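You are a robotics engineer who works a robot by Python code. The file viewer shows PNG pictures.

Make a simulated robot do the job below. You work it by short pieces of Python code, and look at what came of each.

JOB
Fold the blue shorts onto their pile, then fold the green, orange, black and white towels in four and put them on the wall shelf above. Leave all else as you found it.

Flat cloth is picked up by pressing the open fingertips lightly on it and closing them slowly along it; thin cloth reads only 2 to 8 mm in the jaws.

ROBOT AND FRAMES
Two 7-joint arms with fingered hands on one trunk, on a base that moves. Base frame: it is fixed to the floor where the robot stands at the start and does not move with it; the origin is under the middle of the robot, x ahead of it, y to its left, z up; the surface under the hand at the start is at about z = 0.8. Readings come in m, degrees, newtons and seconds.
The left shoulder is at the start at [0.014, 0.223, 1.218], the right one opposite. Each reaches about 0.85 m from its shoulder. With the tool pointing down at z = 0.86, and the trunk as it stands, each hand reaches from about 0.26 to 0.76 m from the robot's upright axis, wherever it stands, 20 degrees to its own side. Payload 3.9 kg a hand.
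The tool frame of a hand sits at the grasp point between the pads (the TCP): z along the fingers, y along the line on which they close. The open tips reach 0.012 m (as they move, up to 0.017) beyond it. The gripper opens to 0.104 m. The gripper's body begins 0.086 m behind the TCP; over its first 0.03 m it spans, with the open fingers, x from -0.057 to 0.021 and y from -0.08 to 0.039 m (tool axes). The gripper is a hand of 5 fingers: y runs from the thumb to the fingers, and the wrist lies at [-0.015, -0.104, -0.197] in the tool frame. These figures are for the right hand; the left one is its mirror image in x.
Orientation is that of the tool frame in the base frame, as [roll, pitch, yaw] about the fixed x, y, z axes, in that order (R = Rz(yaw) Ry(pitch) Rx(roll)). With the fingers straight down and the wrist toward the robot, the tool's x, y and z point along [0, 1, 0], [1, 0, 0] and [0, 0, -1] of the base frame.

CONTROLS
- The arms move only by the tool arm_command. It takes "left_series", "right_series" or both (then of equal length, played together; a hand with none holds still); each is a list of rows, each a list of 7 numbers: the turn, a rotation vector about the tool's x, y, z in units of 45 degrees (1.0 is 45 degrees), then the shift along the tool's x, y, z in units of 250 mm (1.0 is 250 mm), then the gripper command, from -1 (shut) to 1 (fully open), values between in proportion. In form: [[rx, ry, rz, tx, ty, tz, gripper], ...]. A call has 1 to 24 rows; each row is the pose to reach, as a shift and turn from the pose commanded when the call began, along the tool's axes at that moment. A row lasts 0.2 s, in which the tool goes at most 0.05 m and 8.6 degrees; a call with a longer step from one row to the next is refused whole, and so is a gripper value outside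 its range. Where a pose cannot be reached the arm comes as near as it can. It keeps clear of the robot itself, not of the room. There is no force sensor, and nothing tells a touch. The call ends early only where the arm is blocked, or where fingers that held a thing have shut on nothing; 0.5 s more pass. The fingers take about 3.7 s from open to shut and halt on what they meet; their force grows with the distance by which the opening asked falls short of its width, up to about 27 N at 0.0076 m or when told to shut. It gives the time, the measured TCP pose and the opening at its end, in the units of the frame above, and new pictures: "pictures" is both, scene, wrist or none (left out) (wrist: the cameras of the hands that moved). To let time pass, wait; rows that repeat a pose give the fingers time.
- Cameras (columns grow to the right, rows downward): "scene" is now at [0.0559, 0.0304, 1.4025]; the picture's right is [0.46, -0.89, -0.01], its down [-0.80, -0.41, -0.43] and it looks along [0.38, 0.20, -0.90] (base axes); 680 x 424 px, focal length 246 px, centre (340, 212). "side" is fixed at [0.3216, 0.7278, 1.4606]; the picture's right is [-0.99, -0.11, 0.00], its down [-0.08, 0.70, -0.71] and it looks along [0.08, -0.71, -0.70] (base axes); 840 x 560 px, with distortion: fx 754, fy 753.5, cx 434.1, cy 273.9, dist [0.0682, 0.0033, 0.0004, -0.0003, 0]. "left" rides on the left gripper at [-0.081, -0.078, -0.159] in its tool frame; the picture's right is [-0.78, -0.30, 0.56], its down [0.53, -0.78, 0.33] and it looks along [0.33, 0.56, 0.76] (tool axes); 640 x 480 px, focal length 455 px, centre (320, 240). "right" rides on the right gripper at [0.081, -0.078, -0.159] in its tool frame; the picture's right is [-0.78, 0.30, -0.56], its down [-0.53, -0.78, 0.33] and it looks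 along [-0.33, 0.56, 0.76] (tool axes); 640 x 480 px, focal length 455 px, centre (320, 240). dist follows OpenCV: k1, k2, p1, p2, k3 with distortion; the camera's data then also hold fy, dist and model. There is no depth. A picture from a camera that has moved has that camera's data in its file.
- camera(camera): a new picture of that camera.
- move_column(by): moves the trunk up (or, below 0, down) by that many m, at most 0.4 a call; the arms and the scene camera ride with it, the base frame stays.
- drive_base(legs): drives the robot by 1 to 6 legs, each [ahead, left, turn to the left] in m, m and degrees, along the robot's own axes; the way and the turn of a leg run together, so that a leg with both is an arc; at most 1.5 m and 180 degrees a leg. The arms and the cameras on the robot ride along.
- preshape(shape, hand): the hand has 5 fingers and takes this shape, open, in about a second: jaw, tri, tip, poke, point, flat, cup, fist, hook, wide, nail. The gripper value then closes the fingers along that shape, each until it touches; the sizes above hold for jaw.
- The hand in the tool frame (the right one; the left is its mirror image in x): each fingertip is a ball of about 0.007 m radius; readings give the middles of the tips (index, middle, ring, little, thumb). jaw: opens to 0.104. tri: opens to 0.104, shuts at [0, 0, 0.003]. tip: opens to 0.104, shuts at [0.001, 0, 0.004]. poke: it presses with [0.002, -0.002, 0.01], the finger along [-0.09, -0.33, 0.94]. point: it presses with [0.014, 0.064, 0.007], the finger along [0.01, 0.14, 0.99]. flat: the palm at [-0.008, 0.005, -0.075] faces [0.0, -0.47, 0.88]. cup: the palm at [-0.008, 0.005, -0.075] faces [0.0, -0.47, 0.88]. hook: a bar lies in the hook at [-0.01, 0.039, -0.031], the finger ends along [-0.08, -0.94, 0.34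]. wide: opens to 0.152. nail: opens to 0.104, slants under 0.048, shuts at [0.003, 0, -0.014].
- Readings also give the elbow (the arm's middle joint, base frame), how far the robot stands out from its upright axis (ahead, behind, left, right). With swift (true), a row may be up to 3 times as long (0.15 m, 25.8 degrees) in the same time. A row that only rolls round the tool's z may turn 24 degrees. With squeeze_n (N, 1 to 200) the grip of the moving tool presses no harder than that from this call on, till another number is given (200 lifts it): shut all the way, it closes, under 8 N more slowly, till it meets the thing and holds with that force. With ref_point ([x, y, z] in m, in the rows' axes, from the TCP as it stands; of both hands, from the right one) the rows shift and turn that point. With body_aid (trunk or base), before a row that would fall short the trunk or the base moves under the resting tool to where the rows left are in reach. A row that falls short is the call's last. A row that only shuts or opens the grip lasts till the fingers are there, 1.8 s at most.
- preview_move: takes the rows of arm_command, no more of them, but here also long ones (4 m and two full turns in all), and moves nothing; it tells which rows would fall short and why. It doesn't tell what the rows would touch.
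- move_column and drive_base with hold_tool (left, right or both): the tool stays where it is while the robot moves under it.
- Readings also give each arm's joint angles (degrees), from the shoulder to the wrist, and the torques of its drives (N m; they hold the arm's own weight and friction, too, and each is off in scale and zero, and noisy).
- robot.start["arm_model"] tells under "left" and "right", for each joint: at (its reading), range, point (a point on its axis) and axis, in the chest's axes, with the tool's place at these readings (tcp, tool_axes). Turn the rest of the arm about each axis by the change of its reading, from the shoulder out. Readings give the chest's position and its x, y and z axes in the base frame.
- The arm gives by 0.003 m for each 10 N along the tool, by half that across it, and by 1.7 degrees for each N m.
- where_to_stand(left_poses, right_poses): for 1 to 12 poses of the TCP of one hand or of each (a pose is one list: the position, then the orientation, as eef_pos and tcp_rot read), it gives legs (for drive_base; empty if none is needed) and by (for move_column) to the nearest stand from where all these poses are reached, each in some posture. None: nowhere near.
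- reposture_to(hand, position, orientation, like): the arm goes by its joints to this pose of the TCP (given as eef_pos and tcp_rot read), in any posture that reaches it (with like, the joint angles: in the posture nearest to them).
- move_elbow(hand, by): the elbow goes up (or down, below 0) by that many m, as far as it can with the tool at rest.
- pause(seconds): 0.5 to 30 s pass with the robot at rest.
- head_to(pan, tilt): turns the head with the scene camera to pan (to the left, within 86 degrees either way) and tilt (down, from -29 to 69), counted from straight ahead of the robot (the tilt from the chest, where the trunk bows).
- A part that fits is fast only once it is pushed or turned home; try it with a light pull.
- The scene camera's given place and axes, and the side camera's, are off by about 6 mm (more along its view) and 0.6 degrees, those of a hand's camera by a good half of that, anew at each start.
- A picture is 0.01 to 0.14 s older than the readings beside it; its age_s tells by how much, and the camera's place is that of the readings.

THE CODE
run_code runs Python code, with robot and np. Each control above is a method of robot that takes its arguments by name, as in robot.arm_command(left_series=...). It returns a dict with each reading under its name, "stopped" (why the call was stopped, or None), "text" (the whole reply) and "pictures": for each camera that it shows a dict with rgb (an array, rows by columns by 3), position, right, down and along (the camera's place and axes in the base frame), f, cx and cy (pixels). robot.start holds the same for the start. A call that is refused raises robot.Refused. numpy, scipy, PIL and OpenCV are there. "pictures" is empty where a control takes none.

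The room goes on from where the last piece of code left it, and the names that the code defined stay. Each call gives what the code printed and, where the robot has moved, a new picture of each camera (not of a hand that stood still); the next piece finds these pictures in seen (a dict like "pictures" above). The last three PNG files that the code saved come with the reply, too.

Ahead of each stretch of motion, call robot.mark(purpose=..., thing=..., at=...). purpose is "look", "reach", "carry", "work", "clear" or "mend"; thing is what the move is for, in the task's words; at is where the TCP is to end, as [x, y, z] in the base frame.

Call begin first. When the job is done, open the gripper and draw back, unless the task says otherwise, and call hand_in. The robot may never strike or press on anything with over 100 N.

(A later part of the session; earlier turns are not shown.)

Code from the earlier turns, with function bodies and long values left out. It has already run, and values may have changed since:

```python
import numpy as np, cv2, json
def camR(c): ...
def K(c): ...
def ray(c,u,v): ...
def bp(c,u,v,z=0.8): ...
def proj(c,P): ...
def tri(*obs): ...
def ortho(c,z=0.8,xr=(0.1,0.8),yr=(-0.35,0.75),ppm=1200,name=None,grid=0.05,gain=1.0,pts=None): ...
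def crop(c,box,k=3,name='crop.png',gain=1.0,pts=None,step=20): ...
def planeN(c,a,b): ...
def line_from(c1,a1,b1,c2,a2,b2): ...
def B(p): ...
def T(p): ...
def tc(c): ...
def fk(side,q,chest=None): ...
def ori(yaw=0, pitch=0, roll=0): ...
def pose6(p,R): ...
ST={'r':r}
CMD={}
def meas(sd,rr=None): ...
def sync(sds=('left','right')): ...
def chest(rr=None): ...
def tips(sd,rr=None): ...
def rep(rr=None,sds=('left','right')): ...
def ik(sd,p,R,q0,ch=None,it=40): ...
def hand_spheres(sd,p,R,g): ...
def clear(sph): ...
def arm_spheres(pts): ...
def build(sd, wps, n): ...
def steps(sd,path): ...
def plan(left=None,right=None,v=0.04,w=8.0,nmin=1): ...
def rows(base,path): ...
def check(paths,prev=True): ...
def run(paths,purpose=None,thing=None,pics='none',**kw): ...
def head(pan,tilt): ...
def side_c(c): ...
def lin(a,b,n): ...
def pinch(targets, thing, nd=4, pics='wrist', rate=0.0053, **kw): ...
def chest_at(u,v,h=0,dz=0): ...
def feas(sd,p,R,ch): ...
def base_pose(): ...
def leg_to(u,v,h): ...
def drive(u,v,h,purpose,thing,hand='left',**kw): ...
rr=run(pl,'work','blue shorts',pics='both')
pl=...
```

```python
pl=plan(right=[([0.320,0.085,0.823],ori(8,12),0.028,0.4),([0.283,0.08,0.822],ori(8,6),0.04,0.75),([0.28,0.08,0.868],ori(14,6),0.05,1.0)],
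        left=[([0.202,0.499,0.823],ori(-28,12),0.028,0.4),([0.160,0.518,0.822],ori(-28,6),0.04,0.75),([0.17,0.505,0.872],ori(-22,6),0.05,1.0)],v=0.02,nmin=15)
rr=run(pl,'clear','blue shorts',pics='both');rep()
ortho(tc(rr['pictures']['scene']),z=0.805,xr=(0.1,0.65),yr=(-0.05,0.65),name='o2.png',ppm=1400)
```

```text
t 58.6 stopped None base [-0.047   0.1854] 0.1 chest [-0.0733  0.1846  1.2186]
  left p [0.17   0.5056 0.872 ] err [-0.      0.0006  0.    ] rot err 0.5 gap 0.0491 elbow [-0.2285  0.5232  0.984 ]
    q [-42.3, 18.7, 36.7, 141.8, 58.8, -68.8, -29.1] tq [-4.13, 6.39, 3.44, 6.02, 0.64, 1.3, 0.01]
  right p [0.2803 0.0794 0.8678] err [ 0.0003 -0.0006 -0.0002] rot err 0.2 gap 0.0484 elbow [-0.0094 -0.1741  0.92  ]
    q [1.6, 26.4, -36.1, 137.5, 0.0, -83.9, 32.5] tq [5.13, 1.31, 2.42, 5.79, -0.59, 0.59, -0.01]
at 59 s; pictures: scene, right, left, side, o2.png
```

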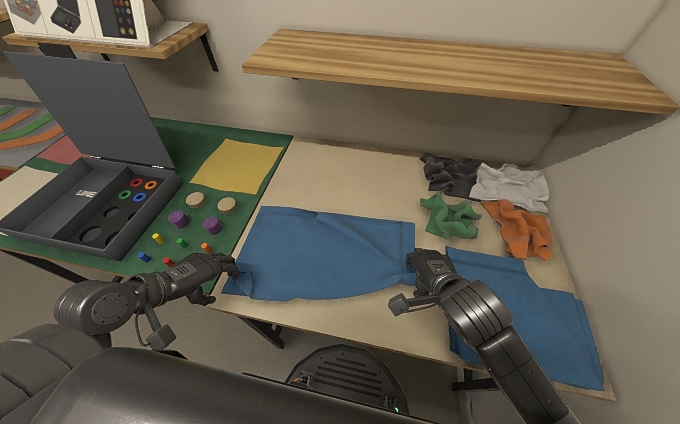

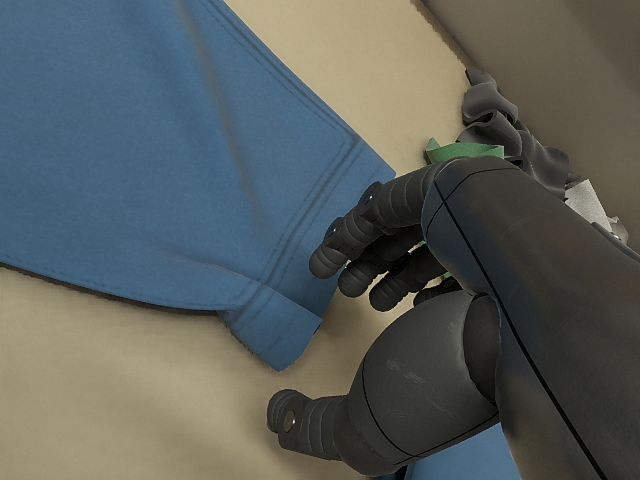

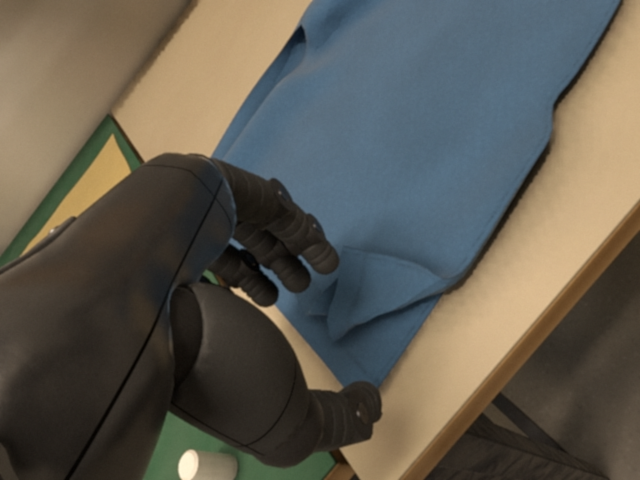

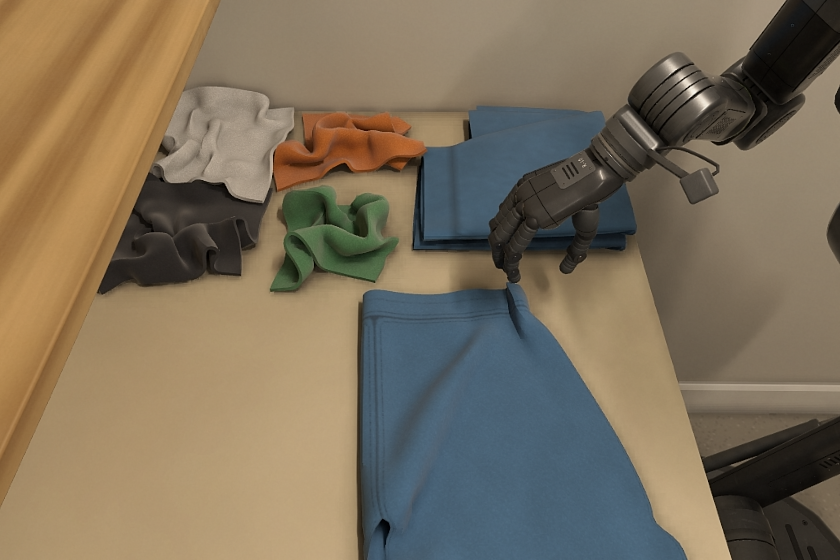

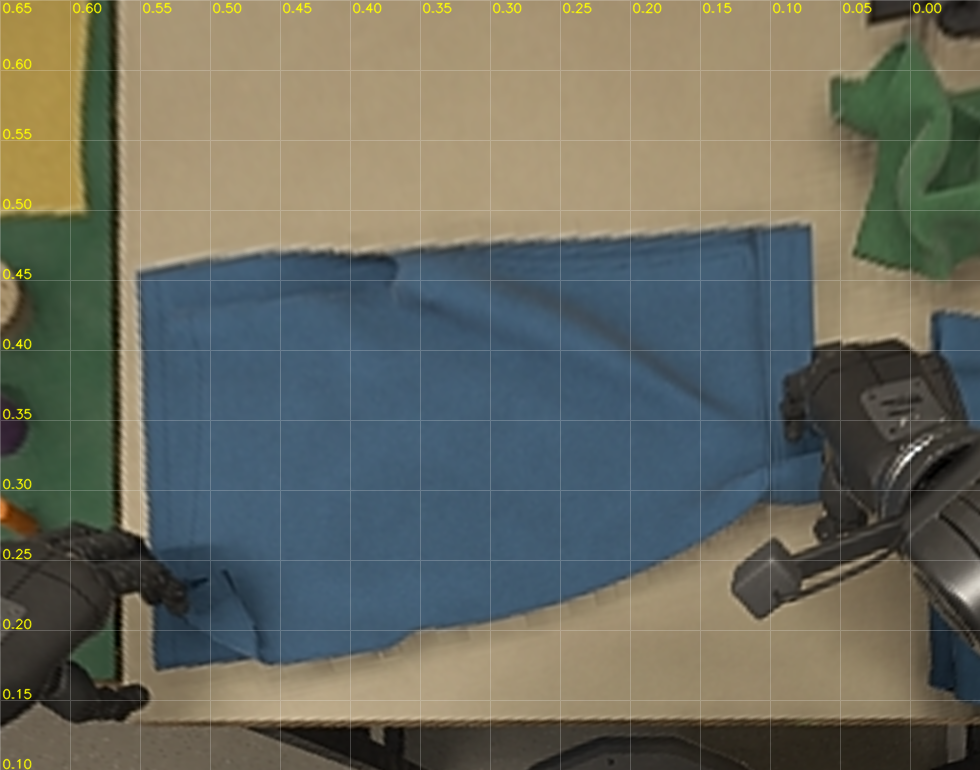

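```python
SD=side_c(seen['side']);LC=tc(seen['left'])
print([bp(SD,*p,0.805) for p in [(362,480),(363,500),(618,480),(628,500),(636,517),(363,293)]])
print([bp(LC,*p,0.805) for p in [(620,0),(555,103),(548,145),(447,288)]])
pl=plan(left=[([0.215,0.43,0.875],ori(-10,3),0.062,0.45),([0.228,0.335,0.858],ori(0),0.072,0.85),([0.228,0.317,0.84],ori(0),0.074,1.0)],
        right=[([0.36,0.17,0.885],ori(40,3),0.055,0.45),([0.44,0.30,0.862],ori(72),0.06,0.85),([0.446,0.317,0.84],ori(78),0.06,1.0)],v=0.04)
check(pl)
```

```text
[array([0.4674, 0.3084, 0.805 ]), array([0.4652, 0.3291, 0.805 ]), array([0.222 , 0.3098, 0.805 ]), array([0.2166, 0.3304, 0.805 ]), array([0.2127, 0.3472, 0.805 ]), array([0.4805, 0.0605, 0.805 ])]
[array([0.2084, 0.2782, 0.805 ]), array([0.198 , 0.3459, 0.805 ]), array([0.1846, 0.3693, 0.805 ]), array([0.176 , 0.4611, 0.805 ])]
left 14 rows ikerr 0.0319 q [-24.  -6. -17. 140. -17. -81.   6.] elbow [-0.151  0.369  0.914] {'table': (0.072, 'f')}
right 14 rows ikerr 0.0003 q [ 49.  -5. -50.  60.  53. -67. -36.] elbow [0.218 0.005 1.014] {'table': (0.072, 'f'), 'pile': (0.041, 'elbow')}
hand-hand (np.float64(0.08993921591967019), 'knuckle', 'cam')
preview: left hand would fall short: row 3, 4, 5, 6, 7, 8, 9, 10, 11, 12, 13, 14 (row 3: joint 4 at its end (1 is at the shoulder); short by 0.007 m and 1.0 degrees; another posture of the arm reaches the last pose; with body_aid the robot looks for a place from which the rows are in reach)
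left fingertips at the last pose, as now bent (base frame): [[0.221, 0.34, 0.835], [0.219, 0.357, 0.835], [0.217, 0.373, 0.839], [0.218, 0.389, 0.851], [0.157, 0.338, 0.836]]
right fingertips at the last pose, as now bent (base frame): [[0.404, 0.399, 0.836], [0.421, 0.397, 0.836], [0.437, 0.396, 0.839], [0.453, 0.397, 0.852], [0.405, 0.334, 0.837]]
at 59 s; pictures: scene, side
```

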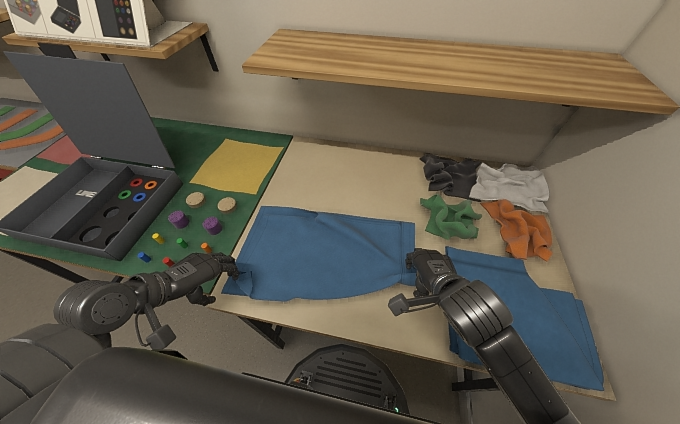

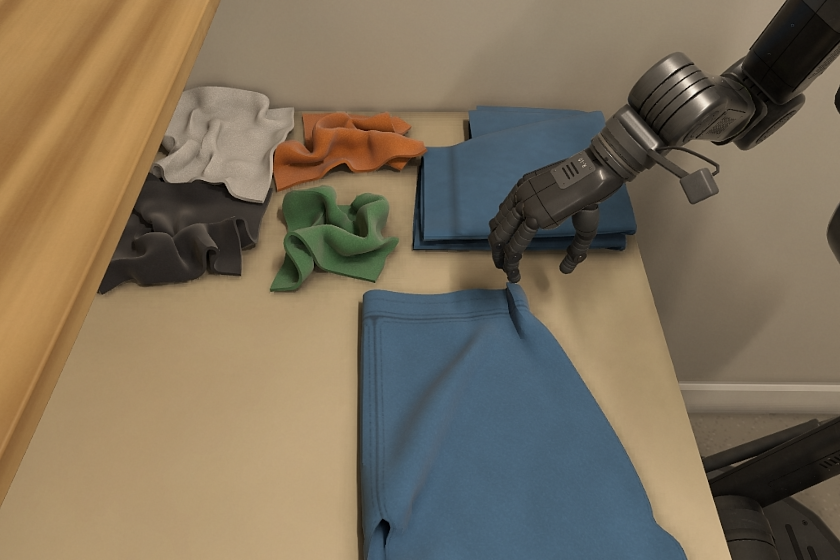

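```python
def column(by,purpose,thing,hand='left',**kw):
    q=CMD[hand][0]+([0,0,by] if not kw.get('hold_tool') else [0,0,0])
    robot.mark(purpose=purpose,thing=thing,at=[float(x) for x in B(q).round(4)])
    rr=robot.move_column(by=by,**kw);ST['r']=rr;sync();rep();print(rr['trunk travel left (down, up)'],rr['chest axes']);return rr
rr=column(0.055,'reach','blue shorts')
pl=plan(left=[([0.235,0.435,0.88],ori(-10,2),0.062,0.45),([0.232,0.335,0.853],ori(0),0.072,0.85),([0.228,0.317,0.836],ori(0),0.074,1.0)],
        right=[([0.36,0.17,0.90],ori(40,3),0.055,0.45),([0.44,0.30,0.858],ori(66),0.06,0.85),([0.444,0.317,0.836],ori(72),0.06,1.0)],v=0.04)
check(pl)
```

```text
t 59.9 stopped None base [-0.047   0.1854] 0.1 chest [-0.0773  0.1854  1.2732]
  left p [0.1692 0.5059 0.9258] err [0. 0. 0.] rot err 0.0 gap 0.0491 elbow [-0.2397  0.591   1.095 ]
    q [-52.4, 32.3, 33.0, 141.6, 57.2, -54.4, -17.9] tq [-2.93, 5.88, 3.94, 6.43, 0.21, 1.16, 0.02]
  right p [0.2808 0.0799 0.923 ] err [0. 0. 0.] rot err 0.0 gap 0.0486 elbow [-0.0371 -0.1356  0.96  ]
    q [-3.6, 18.8, -29.5, 136.8, -1.2, -83.7, 22.8] tq [4.46, 0.39, 1.69, 6.34, -0.48, 0.69, 0.04]
[-0.388, 0.004] [[0.993, 0.1183, 0.0017], [-0.1183, 0.993, -0.0011], [-0.0018, 0.0009, 1.0]]
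left 15 rows ikerr 0.0002 q [-25.   2. -18. 131. -16. -70.  16.] elbow [-0.161  0.414  0.969] {'table': (0.068, 'f')}
right 15 rows ikerr 0.0000 q [ 43.  -8. -46.  54.  46. -60. -37.] elbow [0.192 0.022 1.047] {'table': (0.068, 'f')}
hand-hand (np.float64(0.07930940540043976), 'knuckle', 'cam')
preview: every row is in reach
left fingertips at the last pose, as now bent (base frame): [[0.222, 0.339, 0.832], [0.22, 0.356, 0.832], [0.218, 0.373, 0.836], [0.219, 0.388, 0.848], [0.158, 0.338, 0.833]]
right fingertips at the last pose, as now bent (base frame): [[0.404, 0.399, 0.833], [0.421, 0.396, 0.833], [0.438, 0.394, 0.836], [0.453, 0.393, 0.849], [0.398, 0.334, 0.834]]
at 60 s; pictures: scene, right, left, side
```

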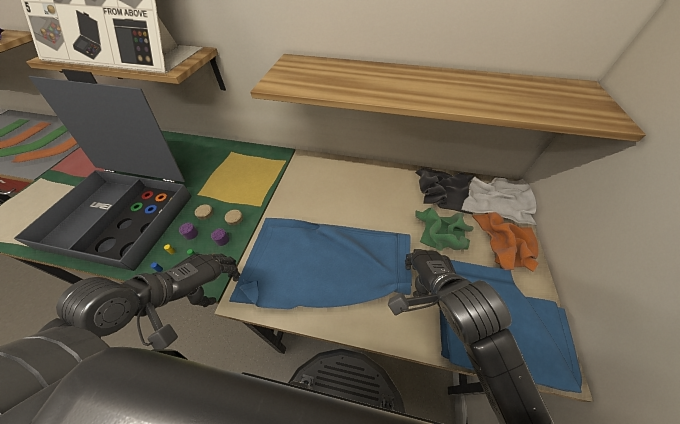

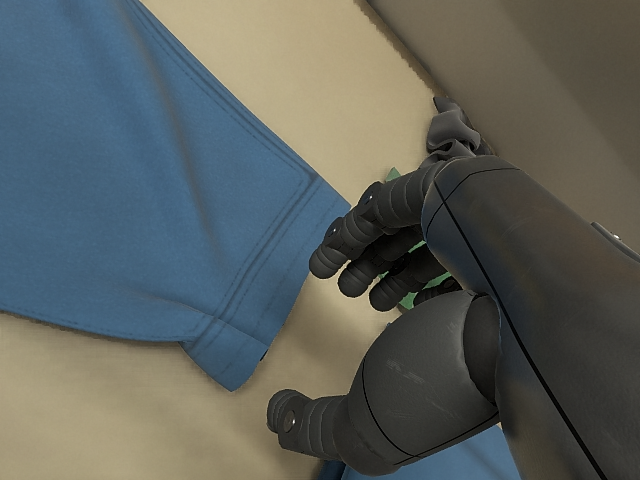

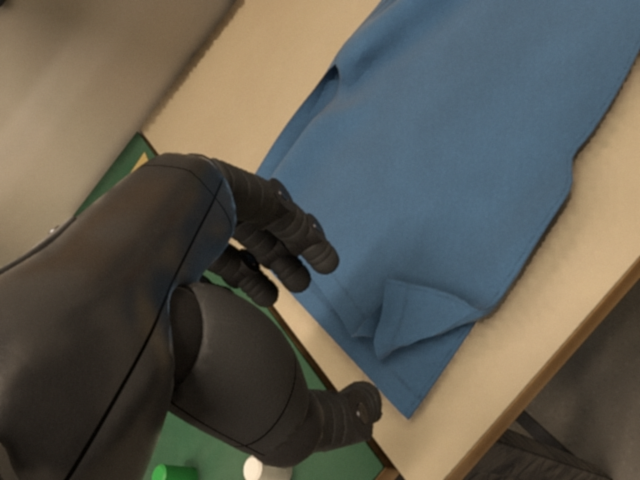

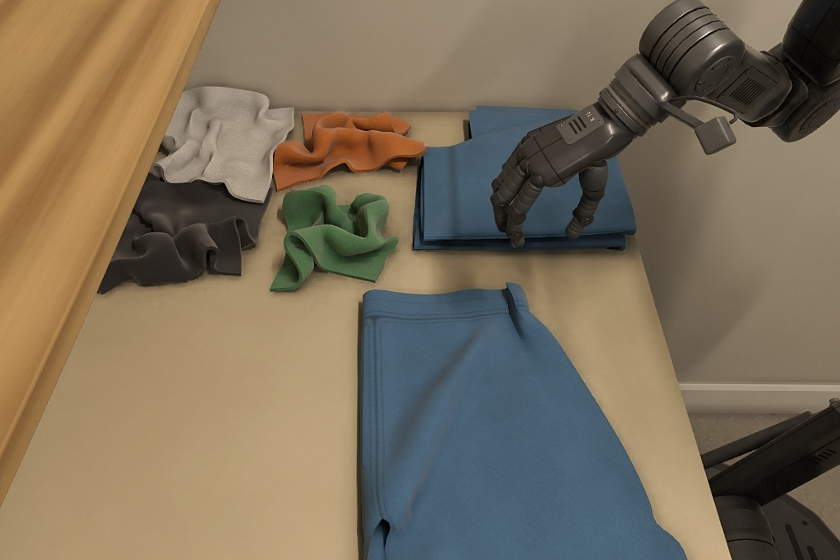

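```python
rr=run(pl,'reach','blue shorts',pics='both');rep()
LC=tc(rr['pictures']['left']);RC=tc(rr['pictures']['right'])
ortho(LC,z=0.804,xr=(0.13,0.35),yr=(0.2,0.45),name='o1.png',ppm=3000,grid=0.02,pts=tips('left'),gain=1.4)
ortho(RC,z=0.806,xr=(0.33,0.55),yr=(0.2,0.45),name='o2.png',ppm=3000,grid=0.02,pts=tips('right'),gain=1.4)
```

```text
t 64.2 stopped None base [-0.047   0.1854] 0.1 chest [-0.0748  0.1851  1.2731]
  left p [0.2285 0.3176 0.8359] err [ 0.0005  0.0006 -0.0001] rot err 0.2 gap 0.0714 elbow [-0.1371  0.4702  0.968 ]
    q [-21.6, 12.6, -24.8, 131.2, -15.2, -73.5, 27.9] tq [1.45, 0.5, 0.25, 8.74, -0.52, 1.04, -0.01]
  right p [0.4434 0.3169 0.8372] err [-0.0006 -0.0001  0.0012] rot err 0.2 gap 0.0603 elbow [ 0.2121 -0.0028  1.061 ]
    q [47.4, -3.2, -58.6, 56.1, 55.0, -54.7, -30.0] tq [14.12, -3.66, 3.9, 5.65, 0.26, 0.62, 0.05]
at 64 s; pictures: scene, right, left, side, o1.png, o2.png
```

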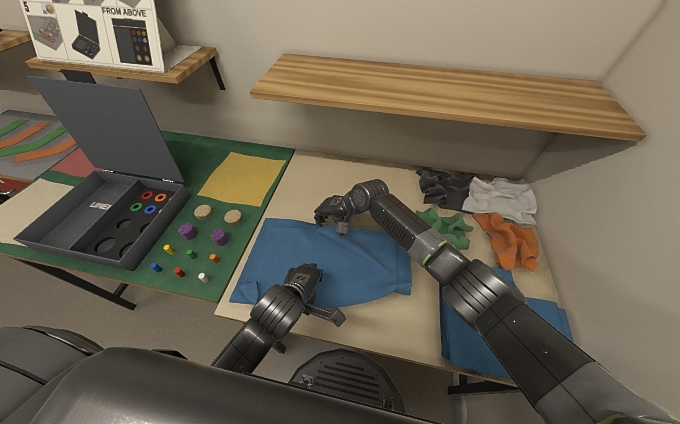

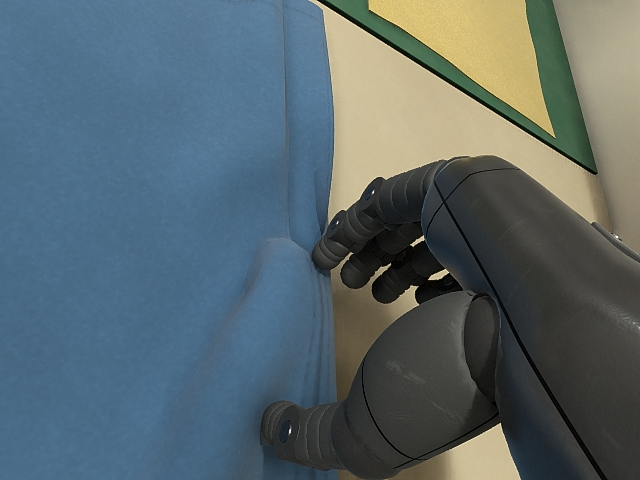

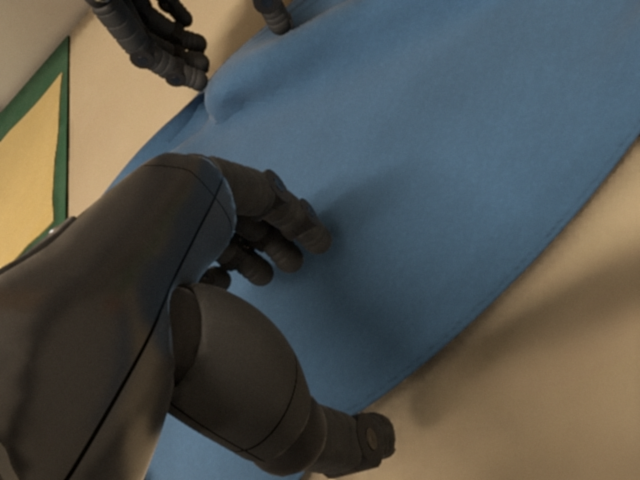

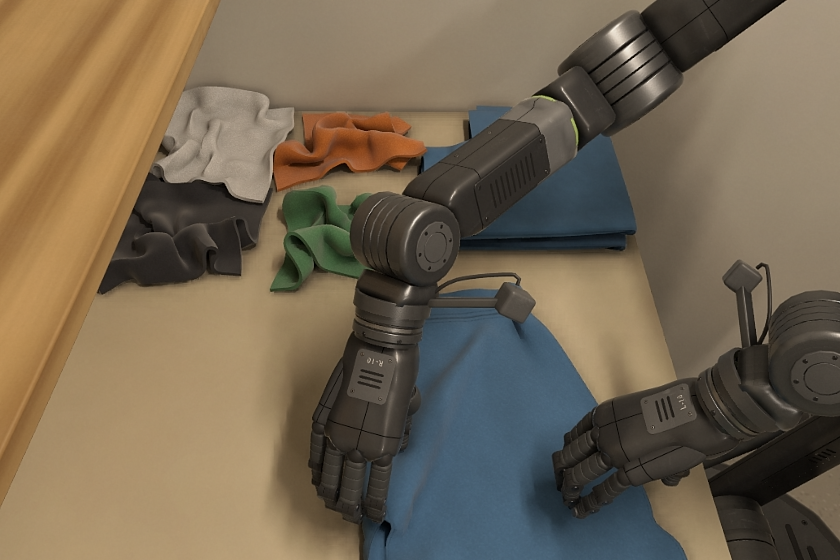

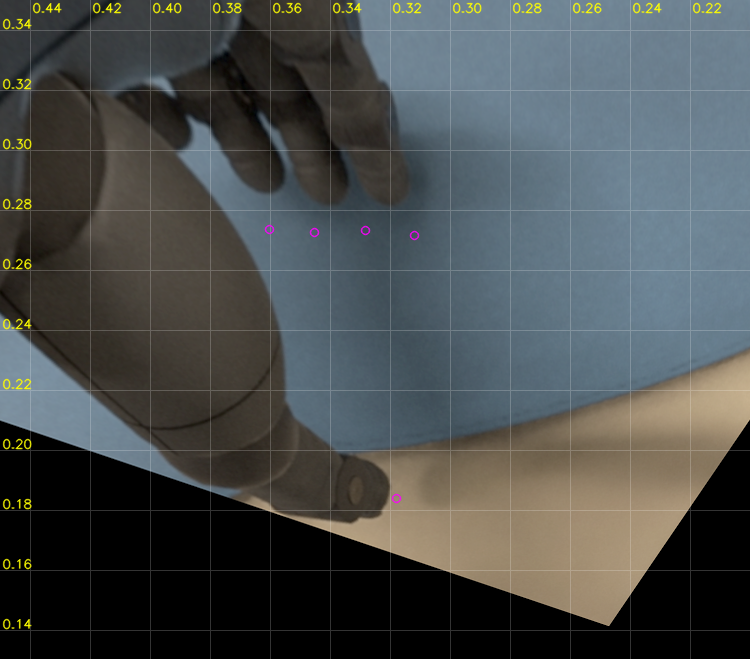

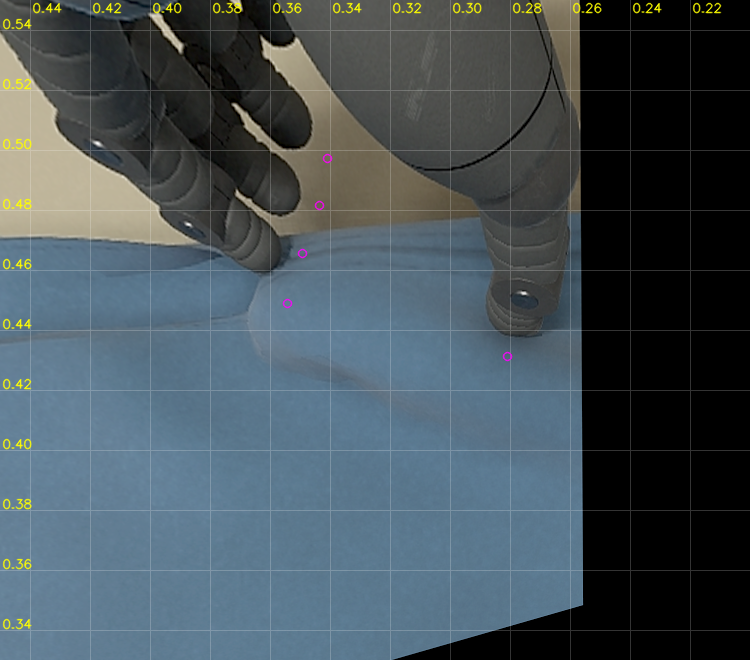

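```python
def pinch(targets,thing,nd=4,pics='wrist',rate=0.0053,**kw):
    # targets: {side:(p_down, p_end[, R_down, R_end])}; go down, then close along the cloth
    nc=int(np.ceil(max(CMD[sd][2] for sd in targets)/rate));paths={}
    for sd,t in targets.items():
        p,R,g=CMD[sd];Rd=t[2] if len(t)>2 else R;Re=t[3] if len(t)>3 else Rd
        a=(np.array(t[0],float),Rd,g);b=(np.array(t[1],float),Re,0.0)
        paths[sd]=build(sd,[(t[0],Rd,None)],nd)+lin(a,b,nc)+[b]*2
    return run(paths,'reach',thing,pics=pics,**kw)
rr=pinch({'left':([0.226,0.317,0.811],[0.258,0.317,0.8105],ori(0,4),ori(0,8)),'right':([0.439,0.317,0.8135],[0.439,0.317,0.8135],ori(76))},'blue shorts',pics='both');rep()
print(rr['left_fingertips'],rr['right_fingertips'])
```

```text
t 68.6 stopped None base [-0.047   0.1854] 0.1 chest [-0.0756  0.1852  1.2737]
  left p [0.2581 0.3172 0.8133] err [0.0001 0.0002 0.0028] rot err 0.1 gap 0.0104 elbow [-0.1401  0.4706  0.97  ]
    q [-22.3, 12.6, -24.5, 123.9, -20.9, -58.9, 32.3] tq [0.56, 0.61, 0.04, 6.27, -0.21, 0.61, 0.04]
  right p [0.4383 0.3183 0.8168] err [-0.0007  0.0013  0.0033] rot err 0.4 gap 0.0052 elbow [ 0.2202 -0.0027  1.071 ]
    q [50.1, -3.1, -66.3, 50.8, 65.4, -49.6, -36.5] tq [12.99, -2.57, 3.05, 3.33, -0.06, -0.06, -0.03]
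[[-0.0065, 0.0161, 0.0036], [0.0106, 0.0122, 0.0031], [0.0266, 0.0083, -0.0001], [0.043, 0.0112, -0.0112], [-0.0034, 0.0018, -0.0027]] [[0.0067, 0.0105, 0.0026], [-0.0116, 0.0106, 0.0025], [-0.028, 0.0055, -0.0001], [-0.0425, 0.0077, -0.0119], [0.0001, 0.0072, -0.0029]]
at 69 s; pictures: scene, right, left, side
```

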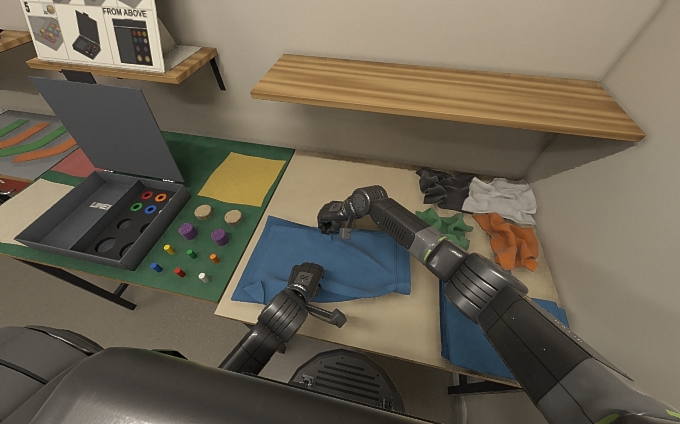

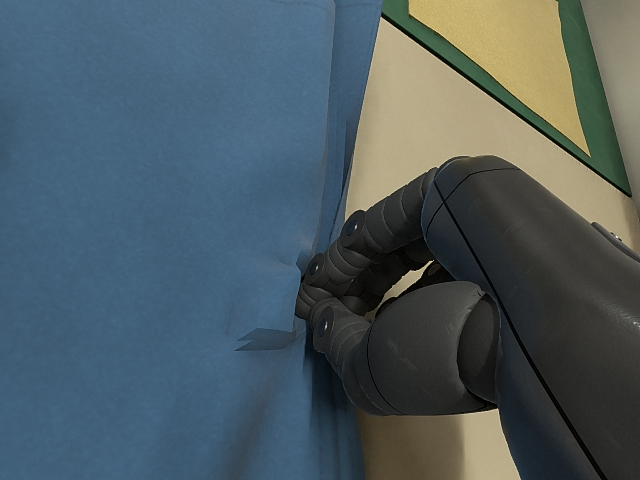

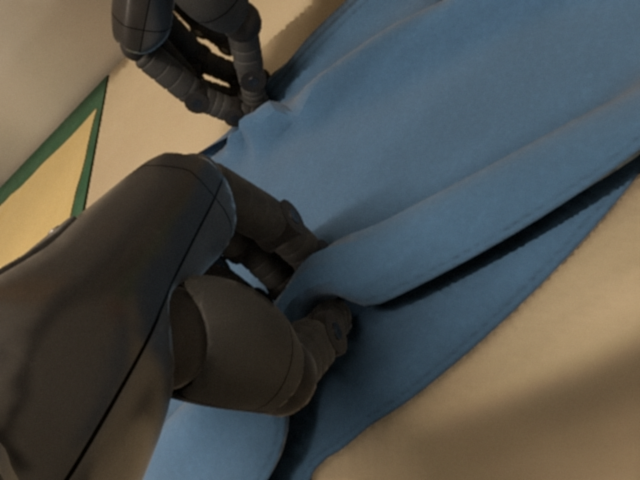

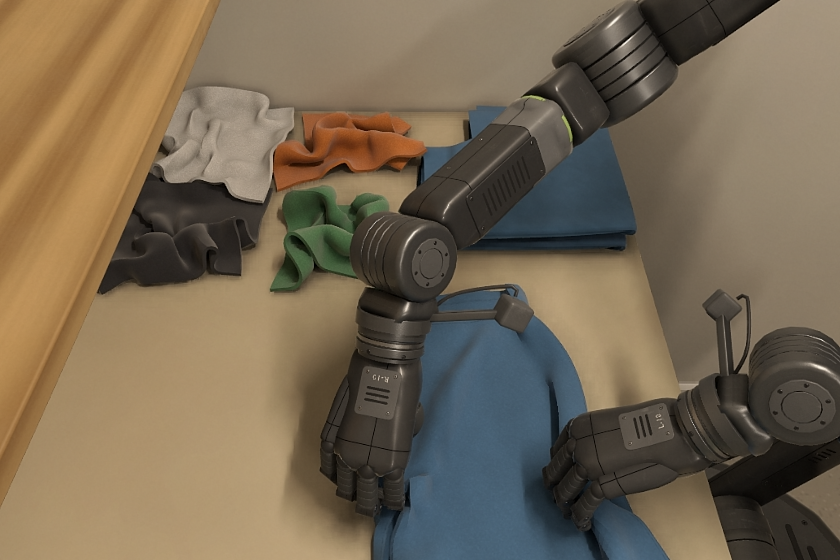

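```python
crop(seen['right'],(200,200,440,440),4,'c1.png',gain=1.6)
crop(seen['left'],(220,200,480,460),4,'c2.png',gain=1.6)
crop(seen['left'],(150,20,350,180),5,'c3.png',gain=1.6)
```

```text
at 69 s; pictures: c1.png, c2.png, c3.png
```

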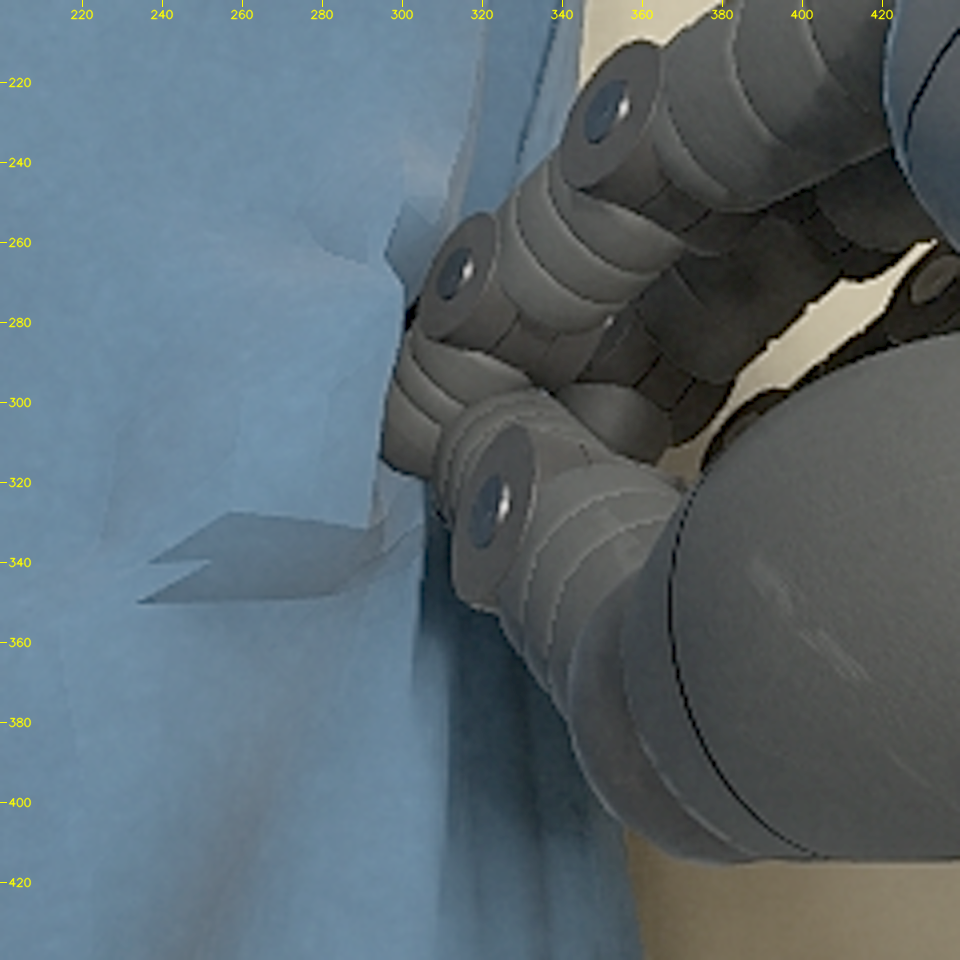

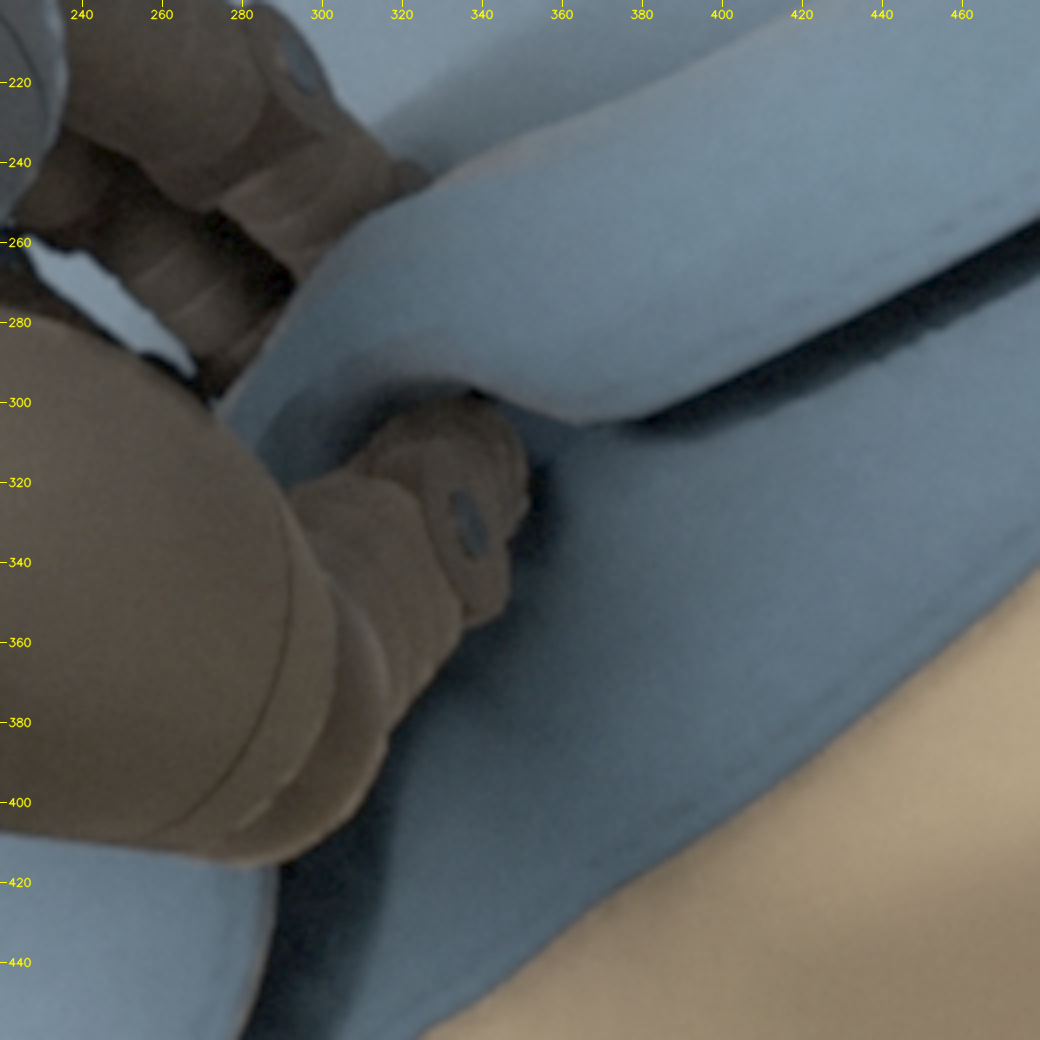

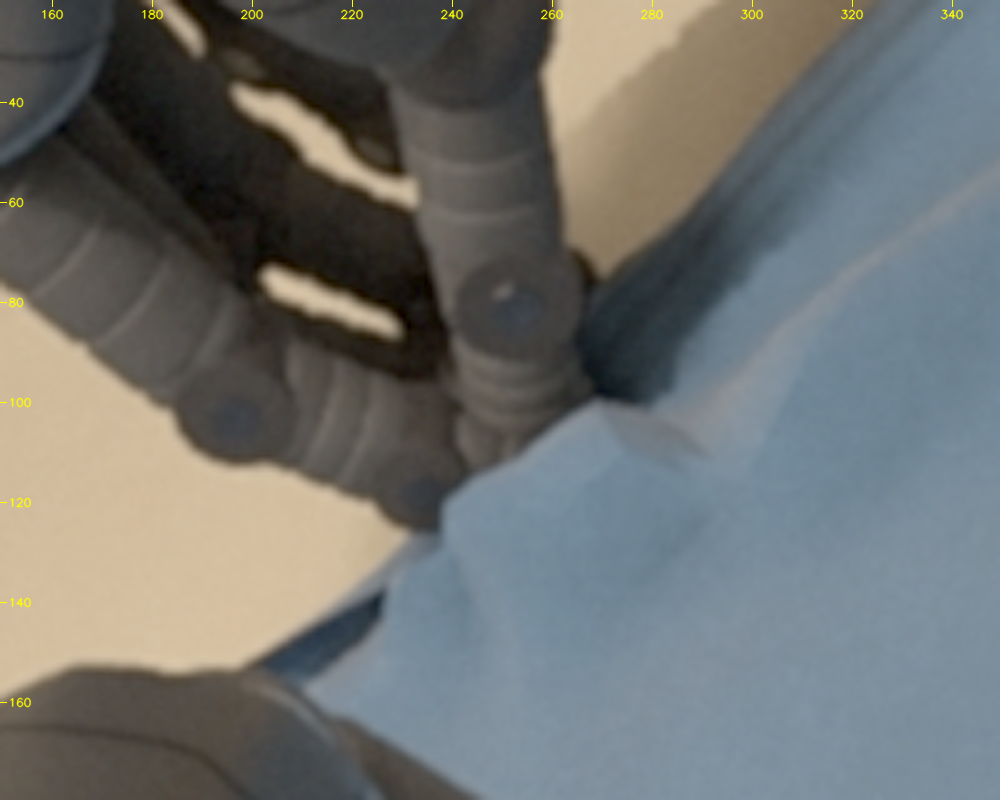

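```python
LC=tc(seen['left']);print([bp(LC,*p,0.803) for p in [(330,458),(400,398),(480,342)]])
a=CMD['left'];b=(np.array([0.236,0.317,0.8135]),ori(0,6),0.062)
rr=run({'left':lin(a,b,11)+[b]},'mend','blue shorts',pics='wrist');rep(sds=['left']);print(tips('left'))
```

```text
[array([0.2118, 0.3367, 0.803 ]), array([0.2204, 0.3012, 0.803 ]), array([0.2255, 0.2655, 0.803 ])]
STOPPED stopped in row 12 (right hand): the held thing left the tool; the commanded pose is now the measured one
t 71.6 stopped stopped in row 12 (right hand): the held thing left the tool; the commanded pose is now the measured one base [-0.0471  0.1855] 0.1 chest [-0.0753  0.1852  1.2736]
  left p [0.2355 0.3172 0.814 ] err [-0.0005  0.0002  0.0005] rot err 0.6 gap 0.0375 elbow [-0.1541  0.4712  0.975 ]
    q [-24.8, 12.8, -24.9, 126.5, -20.7, -61.6, 31.6] tq [-0.02, 0.7, 0.44, 8.06, -0.61, 1.12, 0.1]
  right p [0.4381 0.3174 0.8148] err [-0.0009  0.0004  0.0013] rot err 0.2 gap 0.0 elbow [ 0.2202 -0.0027  1.071 ]
    q [50.0, -3.1, -66.4, 50.6, 65.4, -49.6, -36.6] tq [15.38, -4.01, 4.14, 5.21, 0.29, 0.54, -0.02]
t 71.6 stopped stopped in row 12 (right hand): the held thing left the tool; the commanded pose is now the measured one base [-0.0471  0.1855] 0.1 chest [-0.0753  0.1852  1.2736]
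  left p [0.2355 0.3172 0.814 ] err [0. 0. 0.] rot err 0.0 gap 0.0375 elbow [-0.1541  0.4712  0.975 ]
    q [-24.8, 12.8, -24.9, 126.5, -20.7, -61.6, 31.6] tq [-0.02, 0.7, 0.44, 8.06, -0.61, 1.12, 0.1]
[[0.2543 0.3117 0.8137]
 [0.2617 0.3284 0.8135]
 [0.262  0.3442 0.8157]
 [0.2635 0.3599 0.8286]
 [0.2169 0.3164 0.8116]]
at 72 s; pictures: scene, right, left, side
```

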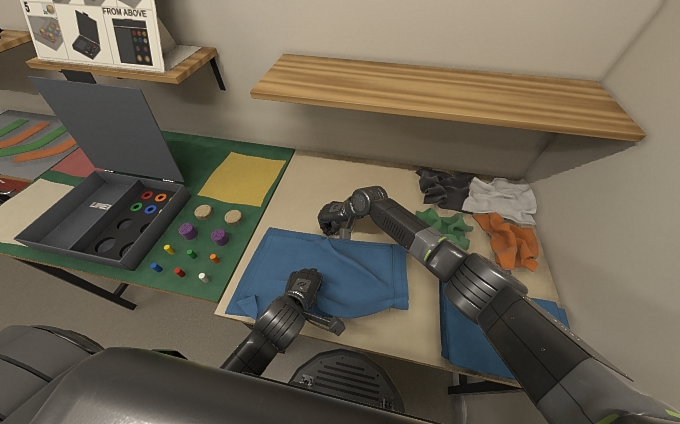

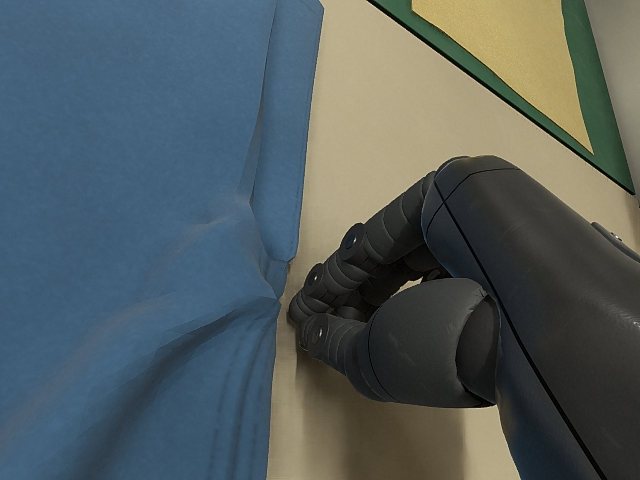

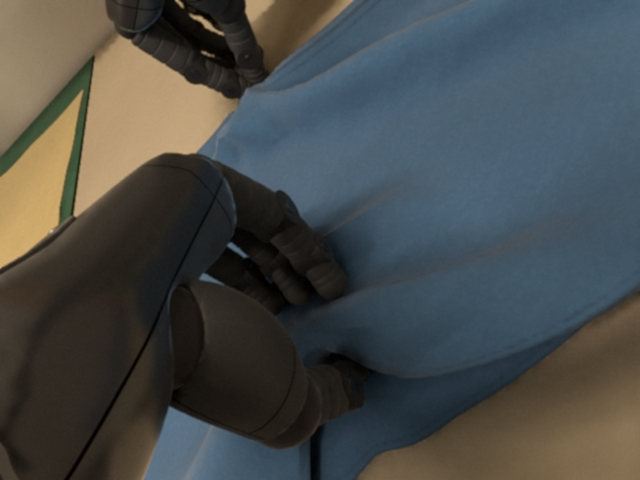

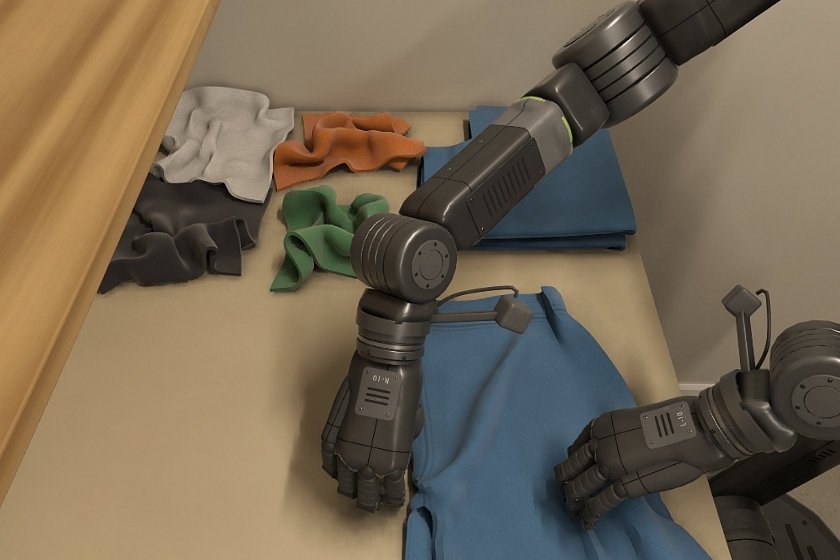

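```python
LC=tc(seen['left']);print([bp(LC,*p,0.803) for p in [(360,470),(410,447),(480,402),(590,318)]])
RC=tc(seen['right']);print([bp(RC,*p,0.805) for p in [(268,470),(274,340),(281,300),(290,262),(300,235)]])
sync();CMD['left']=(CMD['left'][0],CMD['left'][1],0.04);CMD['right']=(CMD['right'][0],CMD['right'][1],0.0)
pl=plan(left=[([0.235,0.317,0.832],ori(0,4),0.046,0.4),([0.204,0.315,0.834],ori(0,5),0.064,1.0)],
        right=[([0.436,0.317,0.842],ori(70),0.022,0.4),([0.412,0.312,0.842],ori(42),0.066,1.0)],v=0.02,nmin=13)
check(pl)
```

```text
[array([0.1816, 0.3273, 0.803 ]), array([0.1817, 0.3052, 0.803 ]), array([0.1855, 0.2755, 0.803 ]), array([0.1944, 0.2318, 0.803 ])]
[array([0.4304, 0.2605, 0.805 ]), array([0.4251, 0.3084, 0.805 ]), array([0.4256, 0.3261, 0.805 ]), array([0.4274, 0.3449, 0.805 ]), array([0.4307, 0.3601, 0.805 ])]
left 13 rows ikerr 0.0001 q [-30.  13. -26. 133. -23. -64.  32.] elbow [-0.181  0.475  0.987] {'table': (0.052, 'f')}
right 13 rows ikerr 0.0001 q [ 43.   2. -67.  76.  25. -59.  24.] elbow [ 0.193 -0.031  1.039] {'table': (0.052, 'f')}
hand-hand (np.float64(0.05905680720470538), 'knuckle', 'cam')
preview: every row is in reach
left fingertips at the last pose, as now bent (base frame): [[0.181, 0.332, 0.832], [0.182, 0.349, 0.831], [0.174, 0.364, 0.834], [0.173, 0.38, 0.847], [0.144, 0.334, 0.83]]
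right fingertips at the last pose, as now bent (base frame): [[0.372, 0.368, 0.837], [0.385, 0.355, 0.838], [0.397, 0.342, 0.842], [0.409, 0.335, 0.854], [0.373, 0.357, 0.841]]
at 72 s; pictures: scene, left, side
```

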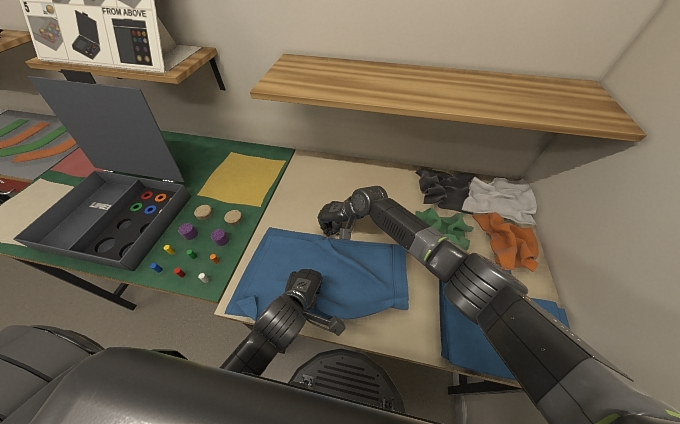

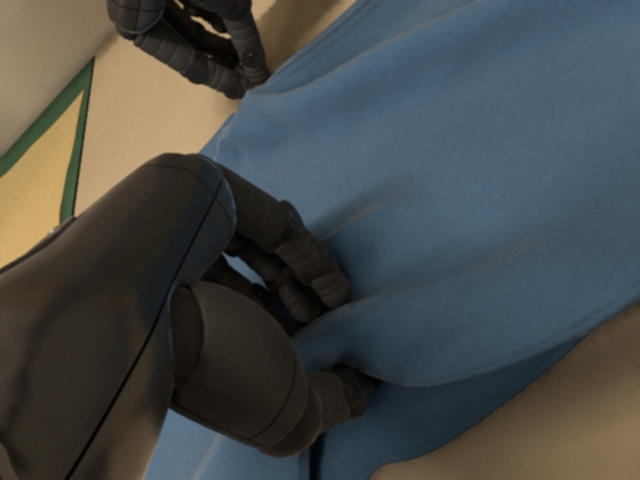

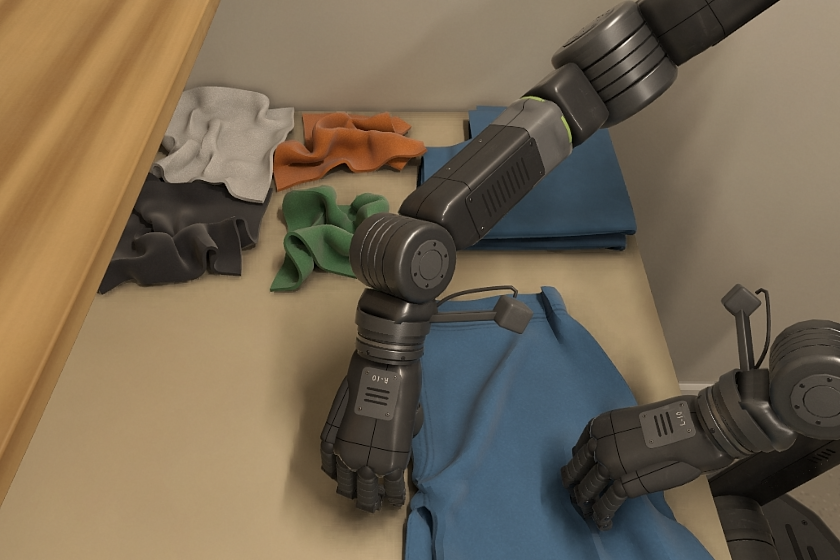

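```python
c=robot.camera(camera='left');print(c['text'])
```

```text
taken
at 72 s; pictures: none, as the robot has not moved
```

```python
rr=robot.pause(seconds=0.5);ST['r']=rr;rep();print(tips('left'));print(tips('right'))
```

```text
t 72.7 stopped None base [-0.047   0.1854] 0.1 chest [-0.0748  0.1851  1.2737]
  left p [0.2364 0.317  0.8153] err [ 0.0009 -0.0002  0.0013] rot err 0.1 gap 0.0218 elbow [-0.1541  0.4712  0.975 ]
    q [-24.8, 12.8, -24.9, 126.7, -20.7, -61.7, 31.6] tq [-1.07, -0.12, 0.01, 6.87, -0.36, 0.68, 0.06]
  right p [0.4386 0.3172 0.8147] err [ 0.0005 -0.0002 -0.0001] rot err 0.0 gap 0.0 elbow [ 0.2202 -0.0027  1.071 ]
    q [50.0, -3.1, -66.4, 50.6, 65.4, -49.6, -36.6] tq [14.83, -3.73, 4.25, 4.94, 0.35, 0.53, -0.02]
[[0.2501 0.3105 0.8123]
 [0.2509 0.3281 0.8126]
 [0.244  0.344  0.8159]
 [0.2467 0.3586 0.8288]
 [0.2139 0.3164 0.8116]]
[[0.4333 0.3253 0.8094]
 [0.4507 0.3201 0.8108]
 [0.4675 0.3146 0.8147]
 [0.481  0.3129 0.8272]
 [0.4396 0.3162 0.8136]]
at 73 s; pictures: scene, left, side
```

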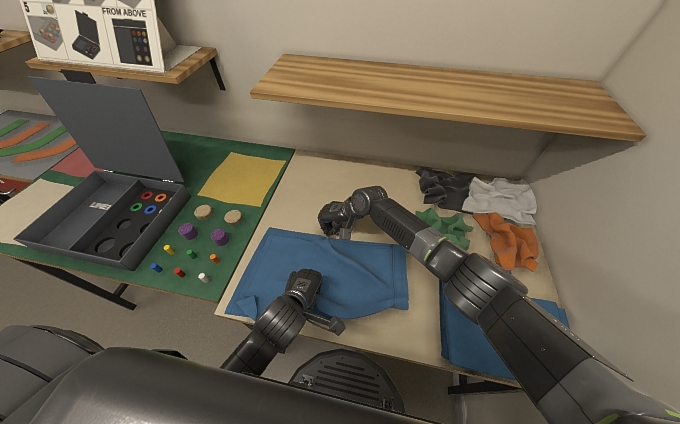

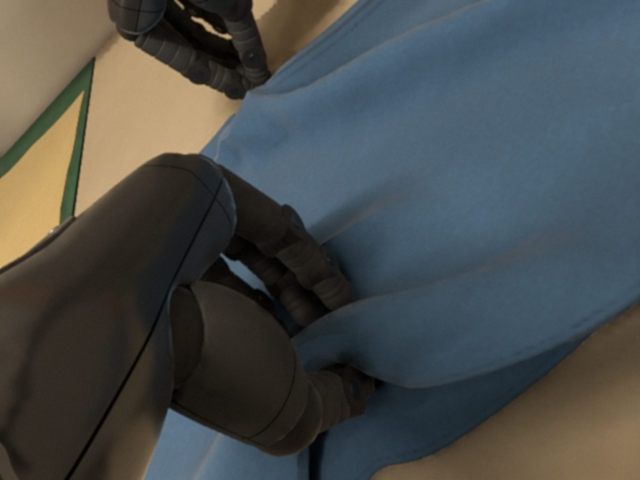

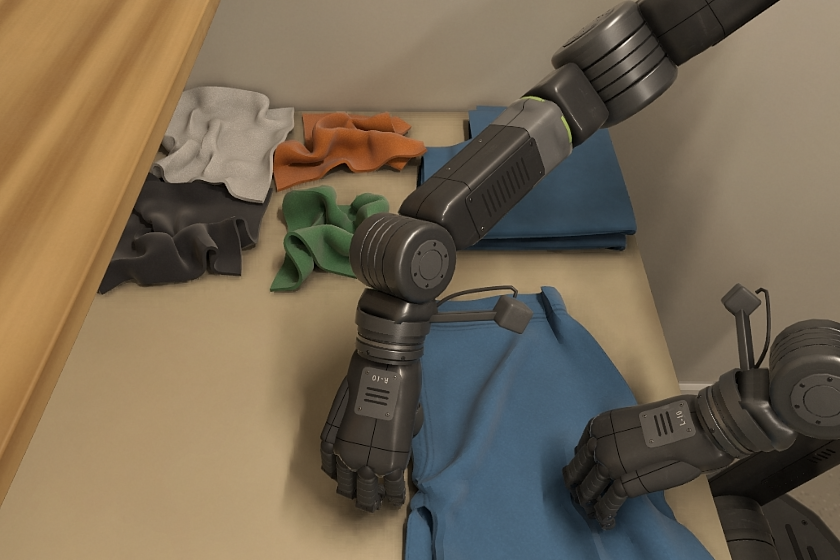

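```python
sync();CMD['left']=(CMD['left'][0],CMD['left'][1],0.03);CMD['right']=(CMD['right'][0],CMD['right'][1],0.0)
pl=plan(left=[([0.235,0.317,0.834],ori(0,4),0.046,0.4),([0.205,0.315,0.836],ori(0,5),0.064,1.0)],
        right=[([0.436,0.317,0.842],ori(70),0.024,0.4),([0.412,0.305,0.842],ori(40),0.066,1.0)],v=0.02,nmin=13)
rr=run(pl,'mend','blue shorts',pics='both');rep()
LC=tc(rr['pictures']['left']);RC=tc(rr['pictures']['right'])
ortho(LC,z=0.804,xr=(0.12,0.34),yr=(0.2,0.45),name='o1.png',ppm=3000,grid=0.02,pts=tips('left'),gain=1.4)
ortho(RC,z=0.806,xr=(0.30,0.52),yr=(0.2,0.45),name='o2.png',ppm=3000,grid=0.02,pts=tips('right'),gain=1.4)
```

```text
t 76.1 stopped None base [-0.047   0.1854] 0.1 chest [-0.0752  0.1849  1.2738]
  left p [0.2048 0.315  0.8348] err [-0.0002 -0.     -0.0012] rot err 0.4 gap 0.0631 elbow [-0.1803  0.4712  0.987 ]
    q [-29.9, 12.9, -26.2, 132.9, -23.6, -64.1, 31.2] tq [-0.38, -0.19, 0.22, 8.68, -0.57, 1.03, -0.02]
  right p [0.412  0.3048 0.8422] err [-0.     -0.0002  0.0002] rot err 0.2 gap 0.0636 elbow [ 0.1947 -0.04    1.04  ]
    q [43.1, 3.5, -68.4, 77.7, 24.2, -59.2, 27.8] tq [13.25, -4.08, 4.57, 5.34, -0.36, 0.56, -0.05]
at 76 s; pictures: scene, right, left, side, o1.png, o2.png
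```

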